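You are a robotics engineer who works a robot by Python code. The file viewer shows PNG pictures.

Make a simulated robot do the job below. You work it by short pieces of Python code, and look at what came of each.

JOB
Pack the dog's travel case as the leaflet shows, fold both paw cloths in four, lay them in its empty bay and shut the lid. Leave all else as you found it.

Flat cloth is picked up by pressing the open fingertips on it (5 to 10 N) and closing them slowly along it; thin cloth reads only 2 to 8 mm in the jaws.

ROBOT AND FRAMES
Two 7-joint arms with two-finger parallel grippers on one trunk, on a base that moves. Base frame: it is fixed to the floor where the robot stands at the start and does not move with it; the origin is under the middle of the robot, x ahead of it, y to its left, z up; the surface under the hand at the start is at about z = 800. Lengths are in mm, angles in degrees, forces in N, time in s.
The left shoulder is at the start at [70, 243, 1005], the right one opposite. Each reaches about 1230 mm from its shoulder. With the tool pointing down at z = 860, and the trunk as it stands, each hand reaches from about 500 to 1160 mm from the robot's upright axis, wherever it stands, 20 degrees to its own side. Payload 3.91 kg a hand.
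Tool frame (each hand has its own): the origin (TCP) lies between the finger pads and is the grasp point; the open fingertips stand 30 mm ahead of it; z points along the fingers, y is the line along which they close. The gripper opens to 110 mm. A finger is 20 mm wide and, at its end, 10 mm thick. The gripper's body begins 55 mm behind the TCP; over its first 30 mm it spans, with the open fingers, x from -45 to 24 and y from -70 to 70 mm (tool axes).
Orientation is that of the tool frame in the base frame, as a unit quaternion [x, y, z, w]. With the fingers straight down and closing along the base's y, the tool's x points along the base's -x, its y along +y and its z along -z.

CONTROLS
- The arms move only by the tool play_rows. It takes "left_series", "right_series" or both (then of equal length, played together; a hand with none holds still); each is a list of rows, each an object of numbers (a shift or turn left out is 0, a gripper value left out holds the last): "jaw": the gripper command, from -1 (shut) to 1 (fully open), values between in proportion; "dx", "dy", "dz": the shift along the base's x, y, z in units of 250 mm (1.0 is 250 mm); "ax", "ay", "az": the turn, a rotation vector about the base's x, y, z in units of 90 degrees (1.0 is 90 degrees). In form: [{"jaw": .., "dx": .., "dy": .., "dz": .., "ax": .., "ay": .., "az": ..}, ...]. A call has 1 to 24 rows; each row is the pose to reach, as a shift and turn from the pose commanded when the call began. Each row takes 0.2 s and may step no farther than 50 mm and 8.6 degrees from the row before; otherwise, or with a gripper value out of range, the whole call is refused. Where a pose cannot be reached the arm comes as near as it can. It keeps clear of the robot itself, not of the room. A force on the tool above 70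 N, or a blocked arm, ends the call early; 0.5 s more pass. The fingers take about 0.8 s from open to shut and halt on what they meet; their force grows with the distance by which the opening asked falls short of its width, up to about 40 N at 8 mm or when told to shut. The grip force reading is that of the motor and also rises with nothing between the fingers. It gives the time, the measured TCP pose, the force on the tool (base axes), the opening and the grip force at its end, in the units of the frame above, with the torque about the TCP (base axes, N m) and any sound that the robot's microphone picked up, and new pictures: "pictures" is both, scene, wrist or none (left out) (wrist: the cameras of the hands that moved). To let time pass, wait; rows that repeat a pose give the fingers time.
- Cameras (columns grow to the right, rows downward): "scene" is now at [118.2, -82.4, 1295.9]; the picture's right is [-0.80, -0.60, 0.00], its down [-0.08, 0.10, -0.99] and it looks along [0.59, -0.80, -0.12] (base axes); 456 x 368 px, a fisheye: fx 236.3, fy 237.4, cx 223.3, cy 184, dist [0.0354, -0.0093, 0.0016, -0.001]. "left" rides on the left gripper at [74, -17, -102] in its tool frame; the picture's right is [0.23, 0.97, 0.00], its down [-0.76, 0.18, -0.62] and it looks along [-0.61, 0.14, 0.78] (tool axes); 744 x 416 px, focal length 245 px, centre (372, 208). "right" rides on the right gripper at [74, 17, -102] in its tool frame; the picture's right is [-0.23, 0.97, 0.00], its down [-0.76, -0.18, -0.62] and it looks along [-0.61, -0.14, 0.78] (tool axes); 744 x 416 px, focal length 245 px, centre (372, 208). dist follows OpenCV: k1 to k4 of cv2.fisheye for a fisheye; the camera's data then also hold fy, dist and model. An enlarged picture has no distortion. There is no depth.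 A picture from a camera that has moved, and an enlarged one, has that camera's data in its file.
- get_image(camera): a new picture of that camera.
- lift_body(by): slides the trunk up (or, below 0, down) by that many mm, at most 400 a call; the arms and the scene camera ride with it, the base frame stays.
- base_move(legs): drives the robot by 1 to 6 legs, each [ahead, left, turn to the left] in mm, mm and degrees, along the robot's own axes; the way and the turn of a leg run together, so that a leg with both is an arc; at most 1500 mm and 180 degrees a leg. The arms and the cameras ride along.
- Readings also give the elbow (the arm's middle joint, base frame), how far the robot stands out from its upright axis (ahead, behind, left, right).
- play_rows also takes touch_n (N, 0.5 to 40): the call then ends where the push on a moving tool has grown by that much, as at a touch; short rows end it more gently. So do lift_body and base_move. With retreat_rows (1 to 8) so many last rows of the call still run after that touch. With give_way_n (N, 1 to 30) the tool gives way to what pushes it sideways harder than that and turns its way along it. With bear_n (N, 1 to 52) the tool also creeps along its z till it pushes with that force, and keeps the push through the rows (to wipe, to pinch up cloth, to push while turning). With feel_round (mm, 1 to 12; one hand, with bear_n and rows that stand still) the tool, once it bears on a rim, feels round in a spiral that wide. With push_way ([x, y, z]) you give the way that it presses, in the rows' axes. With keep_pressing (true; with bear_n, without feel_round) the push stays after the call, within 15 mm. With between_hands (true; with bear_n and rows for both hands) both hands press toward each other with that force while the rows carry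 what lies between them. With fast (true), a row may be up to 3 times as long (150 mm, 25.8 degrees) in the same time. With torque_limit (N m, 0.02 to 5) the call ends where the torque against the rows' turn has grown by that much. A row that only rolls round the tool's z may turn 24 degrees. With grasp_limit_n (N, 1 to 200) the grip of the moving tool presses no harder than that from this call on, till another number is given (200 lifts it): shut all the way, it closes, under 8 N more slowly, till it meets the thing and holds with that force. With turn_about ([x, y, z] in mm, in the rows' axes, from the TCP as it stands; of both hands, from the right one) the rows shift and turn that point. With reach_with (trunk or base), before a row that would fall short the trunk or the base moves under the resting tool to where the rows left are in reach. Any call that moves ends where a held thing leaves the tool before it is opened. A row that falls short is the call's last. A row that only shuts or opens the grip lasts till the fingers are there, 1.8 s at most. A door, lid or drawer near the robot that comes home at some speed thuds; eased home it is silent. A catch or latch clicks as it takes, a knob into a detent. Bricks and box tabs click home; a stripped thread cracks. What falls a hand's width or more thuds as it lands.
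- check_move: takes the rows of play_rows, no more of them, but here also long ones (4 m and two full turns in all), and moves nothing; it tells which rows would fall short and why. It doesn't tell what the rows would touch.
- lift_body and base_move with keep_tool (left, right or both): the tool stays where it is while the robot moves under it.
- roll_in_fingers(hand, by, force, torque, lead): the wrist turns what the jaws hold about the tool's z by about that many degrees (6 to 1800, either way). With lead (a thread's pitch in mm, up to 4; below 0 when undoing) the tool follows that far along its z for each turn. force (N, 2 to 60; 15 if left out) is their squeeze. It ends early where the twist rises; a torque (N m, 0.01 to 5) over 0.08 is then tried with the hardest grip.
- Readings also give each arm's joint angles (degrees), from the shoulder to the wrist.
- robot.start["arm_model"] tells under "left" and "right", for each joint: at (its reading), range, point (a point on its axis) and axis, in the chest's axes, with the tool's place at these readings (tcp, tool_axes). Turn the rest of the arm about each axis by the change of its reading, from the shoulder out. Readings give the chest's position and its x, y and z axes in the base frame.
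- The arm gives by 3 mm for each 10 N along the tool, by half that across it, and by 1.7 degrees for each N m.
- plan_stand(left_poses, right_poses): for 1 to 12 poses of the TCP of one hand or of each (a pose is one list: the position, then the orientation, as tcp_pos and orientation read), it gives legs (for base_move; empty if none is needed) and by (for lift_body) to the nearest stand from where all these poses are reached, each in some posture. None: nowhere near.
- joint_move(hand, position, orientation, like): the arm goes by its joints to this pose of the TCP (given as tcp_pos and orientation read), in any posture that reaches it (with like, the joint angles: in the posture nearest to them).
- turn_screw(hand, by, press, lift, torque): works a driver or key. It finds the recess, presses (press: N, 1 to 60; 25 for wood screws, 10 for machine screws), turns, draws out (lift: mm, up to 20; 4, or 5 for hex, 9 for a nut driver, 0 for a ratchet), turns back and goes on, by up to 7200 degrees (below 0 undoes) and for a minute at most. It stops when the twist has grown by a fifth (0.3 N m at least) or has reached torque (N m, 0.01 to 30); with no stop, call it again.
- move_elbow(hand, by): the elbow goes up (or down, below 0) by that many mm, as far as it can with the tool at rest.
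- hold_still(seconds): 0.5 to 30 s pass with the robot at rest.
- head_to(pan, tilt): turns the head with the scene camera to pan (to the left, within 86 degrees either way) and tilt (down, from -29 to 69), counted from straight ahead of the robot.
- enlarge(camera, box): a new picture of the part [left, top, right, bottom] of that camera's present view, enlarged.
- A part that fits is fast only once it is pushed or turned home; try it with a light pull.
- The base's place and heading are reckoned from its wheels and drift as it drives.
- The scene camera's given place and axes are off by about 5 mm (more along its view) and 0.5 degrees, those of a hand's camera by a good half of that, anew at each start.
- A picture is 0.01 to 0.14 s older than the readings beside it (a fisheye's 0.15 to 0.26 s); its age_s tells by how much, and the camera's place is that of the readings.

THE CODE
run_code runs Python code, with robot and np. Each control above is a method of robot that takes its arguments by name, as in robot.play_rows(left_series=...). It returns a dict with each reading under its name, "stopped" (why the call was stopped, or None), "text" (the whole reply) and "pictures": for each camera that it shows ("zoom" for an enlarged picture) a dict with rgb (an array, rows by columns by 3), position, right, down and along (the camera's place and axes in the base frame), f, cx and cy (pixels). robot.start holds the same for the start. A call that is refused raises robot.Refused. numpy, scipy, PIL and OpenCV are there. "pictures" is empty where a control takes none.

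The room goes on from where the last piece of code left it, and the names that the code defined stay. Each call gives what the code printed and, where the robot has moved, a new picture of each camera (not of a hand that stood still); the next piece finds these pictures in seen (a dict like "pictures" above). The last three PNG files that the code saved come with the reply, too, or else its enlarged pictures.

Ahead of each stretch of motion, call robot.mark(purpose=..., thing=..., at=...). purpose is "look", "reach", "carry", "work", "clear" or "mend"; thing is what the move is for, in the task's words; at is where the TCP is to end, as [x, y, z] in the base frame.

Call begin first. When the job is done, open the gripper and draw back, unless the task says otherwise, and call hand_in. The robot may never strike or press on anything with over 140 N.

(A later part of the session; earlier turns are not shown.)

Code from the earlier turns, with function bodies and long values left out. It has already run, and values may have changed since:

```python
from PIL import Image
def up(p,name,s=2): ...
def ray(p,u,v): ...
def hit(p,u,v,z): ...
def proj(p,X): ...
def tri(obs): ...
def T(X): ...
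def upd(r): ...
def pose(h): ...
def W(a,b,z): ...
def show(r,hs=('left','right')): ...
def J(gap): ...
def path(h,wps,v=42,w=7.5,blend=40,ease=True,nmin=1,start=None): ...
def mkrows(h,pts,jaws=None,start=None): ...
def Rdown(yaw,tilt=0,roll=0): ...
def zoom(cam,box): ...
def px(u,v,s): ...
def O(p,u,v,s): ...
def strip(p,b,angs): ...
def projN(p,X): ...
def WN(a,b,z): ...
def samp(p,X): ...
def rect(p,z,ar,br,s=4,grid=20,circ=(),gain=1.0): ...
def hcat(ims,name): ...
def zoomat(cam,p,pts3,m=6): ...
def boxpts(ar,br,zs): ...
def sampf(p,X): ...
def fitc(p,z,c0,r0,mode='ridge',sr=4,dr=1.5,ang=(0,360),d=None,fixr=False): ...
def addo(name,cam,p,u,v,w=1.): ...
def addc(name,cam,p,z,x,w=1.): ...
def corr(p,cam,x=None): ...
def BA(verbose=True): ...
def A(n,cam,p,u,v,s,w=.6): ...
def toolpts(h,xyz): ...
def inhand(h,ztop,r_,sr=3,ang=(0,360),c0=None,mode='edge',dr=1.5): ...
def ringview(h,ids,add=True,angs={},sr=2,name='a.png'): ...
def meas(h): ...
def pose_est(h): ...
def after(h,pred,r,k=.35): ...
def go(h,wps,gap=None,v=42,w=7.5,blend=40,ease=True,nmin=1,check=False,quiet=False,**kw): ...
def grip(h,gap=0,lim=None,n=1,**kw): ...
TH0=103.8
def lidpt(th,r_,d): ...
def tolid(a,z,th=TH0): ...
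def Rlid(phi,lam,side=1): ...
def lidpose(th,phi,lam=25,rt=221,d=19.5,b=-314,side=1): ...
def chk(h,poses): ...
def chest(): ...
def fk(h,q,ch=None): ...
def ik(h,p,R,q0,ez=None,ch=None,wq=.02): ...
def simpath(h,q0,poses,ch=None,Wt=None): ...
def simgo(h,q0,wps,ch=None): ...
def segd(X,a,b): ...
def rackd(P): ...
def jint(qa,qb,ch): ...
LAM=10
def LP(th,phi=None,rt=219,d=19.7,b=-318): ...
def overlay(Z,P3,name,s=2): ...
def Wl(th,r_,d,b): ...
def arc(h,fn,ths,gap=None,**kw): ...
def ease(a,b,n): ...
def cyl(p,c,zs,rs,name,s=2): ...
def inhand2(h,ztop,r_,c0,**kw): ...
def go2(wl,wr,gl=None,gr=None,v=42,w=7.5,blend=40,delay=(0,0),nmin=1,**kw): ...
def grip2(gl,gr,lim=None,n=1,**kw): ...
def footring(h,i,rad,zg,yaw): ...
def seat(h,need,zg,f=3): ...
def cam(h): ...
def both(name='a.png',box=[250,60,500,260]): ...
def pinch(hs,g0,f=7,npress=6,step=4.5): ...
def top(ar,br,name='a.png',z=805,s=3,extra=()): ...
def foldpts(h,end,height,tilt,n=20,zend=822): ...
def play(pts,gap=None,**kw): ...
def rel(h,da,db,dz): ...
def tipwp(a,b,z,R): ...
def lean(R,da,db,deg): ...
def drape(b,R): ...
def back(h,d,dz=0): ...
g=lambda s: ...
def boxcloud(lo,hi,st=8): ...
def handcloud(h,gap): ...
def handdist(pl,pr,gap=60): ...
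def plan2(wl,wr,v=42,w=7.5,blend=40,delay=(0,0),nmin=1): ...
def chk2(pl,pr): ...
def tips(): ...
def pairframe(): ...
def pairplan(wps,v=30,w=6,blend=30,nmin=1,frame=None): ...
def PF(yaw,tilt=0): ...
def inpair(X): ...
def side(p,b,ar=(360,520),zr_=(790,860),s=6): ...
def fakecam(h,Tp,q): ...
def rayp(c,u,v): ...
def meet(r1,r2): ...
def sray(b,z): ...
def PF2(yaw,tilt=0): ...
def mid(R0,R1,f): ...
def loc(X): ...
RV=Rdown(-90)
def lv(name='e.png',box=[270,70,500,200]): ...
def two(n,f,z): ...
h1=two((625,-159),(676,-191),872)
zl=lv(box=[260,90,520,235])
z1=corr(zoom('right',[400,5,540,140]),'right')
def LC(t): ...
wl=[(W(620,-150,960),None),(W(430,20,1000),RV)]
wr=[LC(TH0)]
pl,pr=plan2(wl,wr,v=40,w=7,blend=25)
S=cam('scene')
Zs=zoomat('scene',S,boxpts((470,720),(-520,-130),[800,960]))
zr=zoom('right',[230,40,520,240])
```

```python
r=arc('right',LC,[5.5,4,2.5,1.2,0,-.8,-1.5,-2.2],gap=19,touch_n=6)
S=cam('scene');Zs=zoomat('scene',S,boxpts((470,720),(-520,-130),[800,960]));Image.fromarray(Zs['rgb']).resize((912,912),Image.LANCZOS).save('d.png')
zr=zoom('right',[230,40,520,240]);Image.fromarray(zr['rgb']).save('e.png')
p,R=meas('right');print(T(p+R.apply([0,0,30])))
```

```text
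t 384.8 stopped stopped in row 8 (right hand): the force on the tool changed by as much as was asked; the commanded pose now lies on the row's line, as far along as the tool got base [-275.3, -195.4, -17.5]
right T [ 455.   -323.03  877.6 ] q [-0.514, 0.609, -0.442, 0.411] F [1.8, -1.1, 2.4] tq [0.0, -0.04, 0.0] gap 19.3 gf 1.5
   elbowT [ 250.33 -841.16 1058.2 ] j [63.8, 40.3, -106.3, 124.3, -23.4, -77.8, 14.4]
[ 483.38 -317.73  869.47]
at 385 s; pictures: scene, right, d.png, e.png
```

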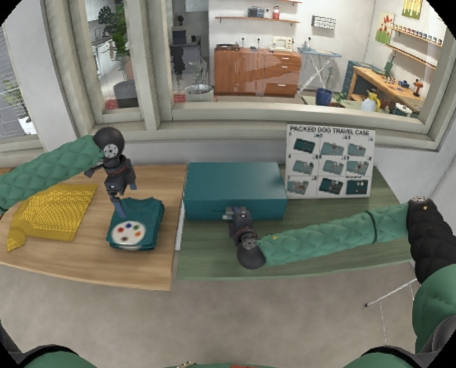

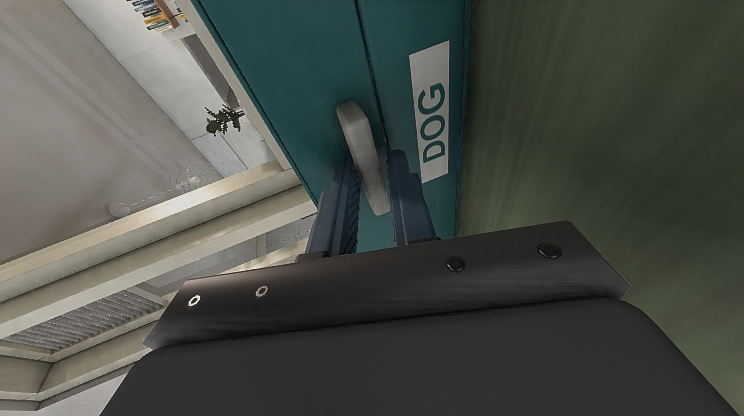

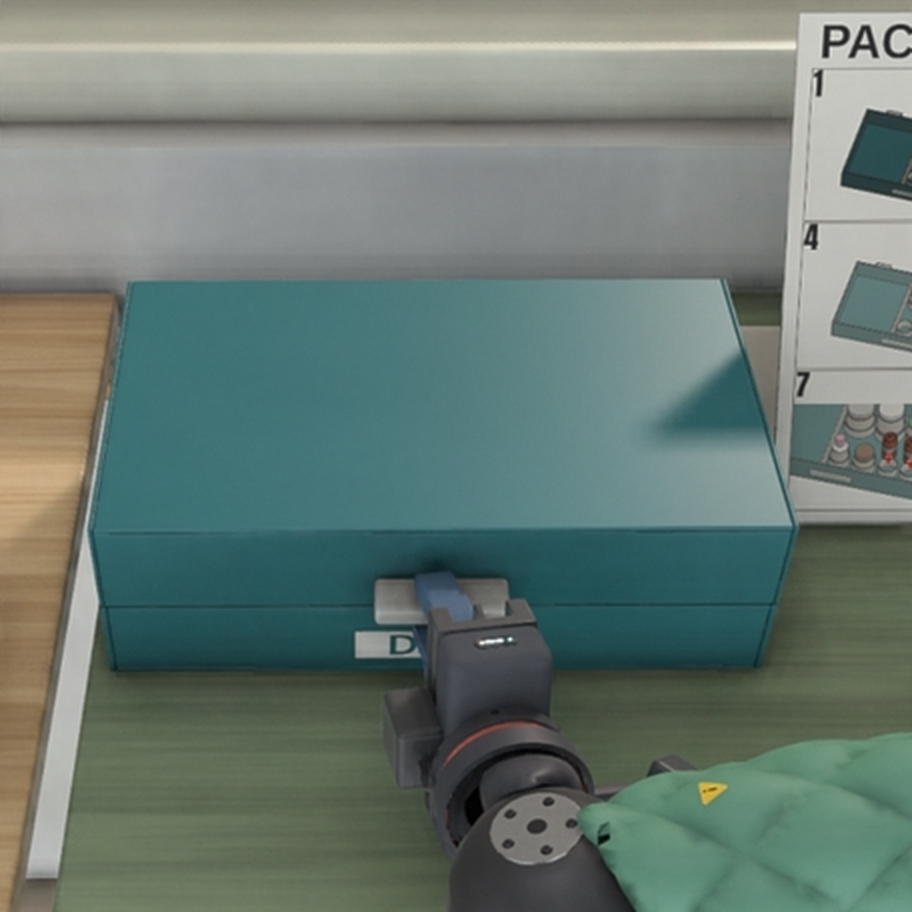

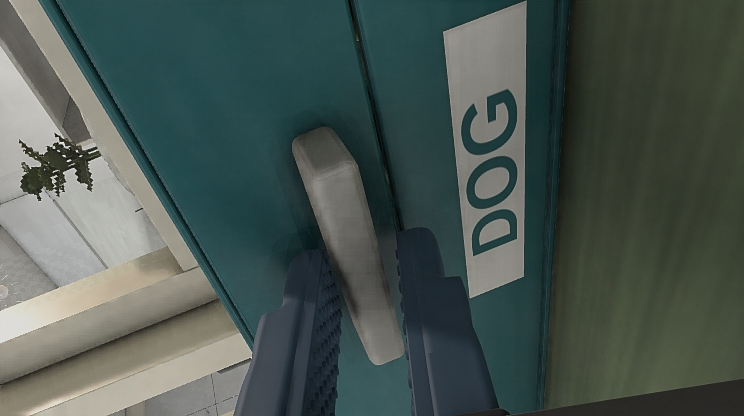

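```python
p,R=pose_est('right')
Re=Rlid(50,LAM)
wr=[(back('right',32,3),None),tipwp(420,-370,930,Rlid(32,LAM)),tipwp(400,-470,990,Re)]
go('right',wr,v=30,w=6,blend=12,check=True)
robot.mark(purpose='clear',thing='lid of the travel case',at=[float(x) for x in wr[-1][0]])
st=pose_est('right');pts=[(p+[0,0,1],R,0)]+path('right',wr,v=30,w=6,blend=12,start=st)
r=play({'right':pts},gap=lambda s:32 if s<1.8 else 110)
S=cam('scene');Image.fromarray(S['rgb']).resize((1140,920),Image.LANCZOS).save('s.png')
Zs=zoomat('scene',S,boxpts((470,720),(-520,-130),[800,930]));Image.fromarray(Zs['rgb']).resize((912,912),Image.LANCZOS).save('d.png')
```

```text
10 every row is in reach
t 388.1 stopped None base [-275.3, -195.4, -17.5]
right T [ 381.78 -474.25 1011.9 ] q [-0.577, 0.737, -0.227, 0.27] F [-0.4, -0.7, 0.3] tq [-0.03, -0.02, -0.01] gap 109.7 gf 0.0
   elbowT [ 122.59 -986.07 1209.3 ] j [81.3, 64.7, -99.0, 142.7, 33.9, -67.4, -3.5]
at 388 s; pictures: scene, right, s.png, d.png
```

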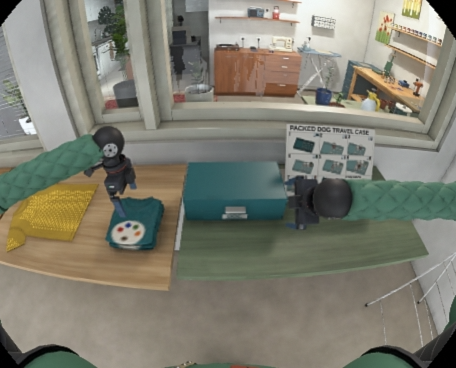

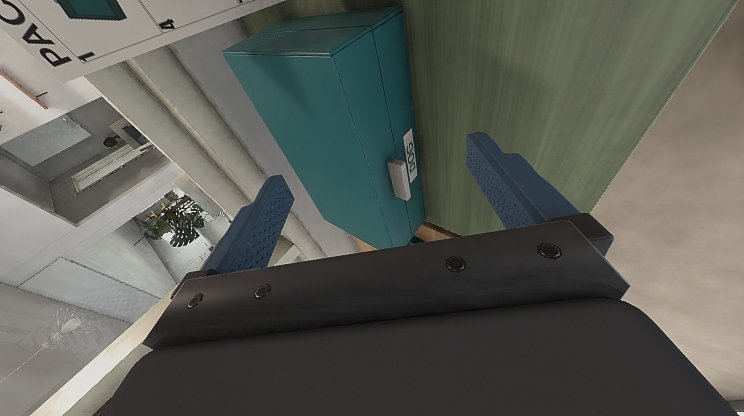

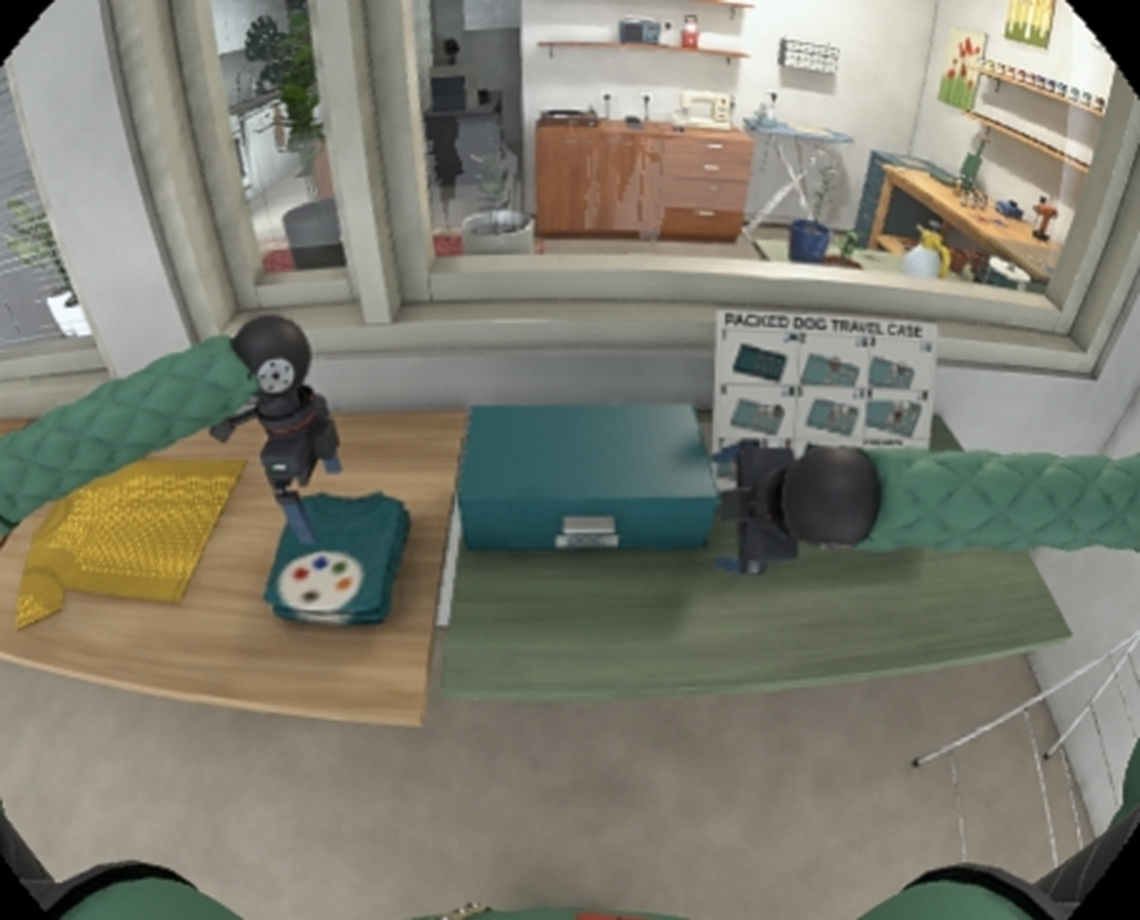

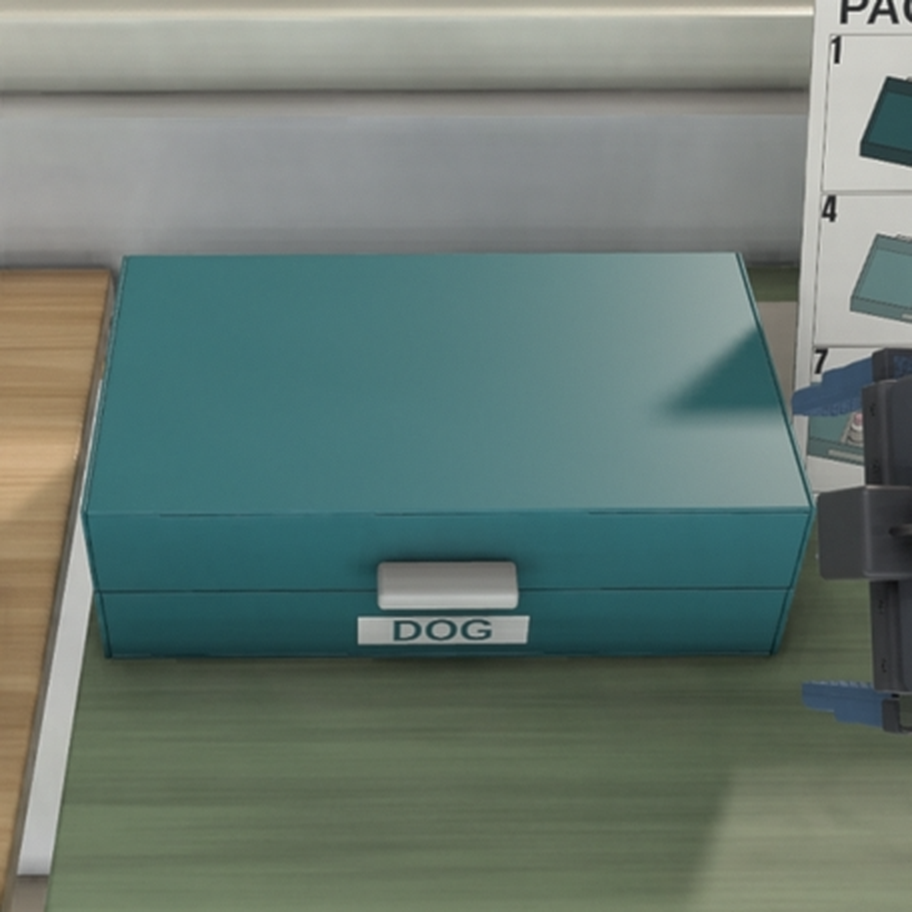

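Request:
hand_in()

```text
Handed in.
```

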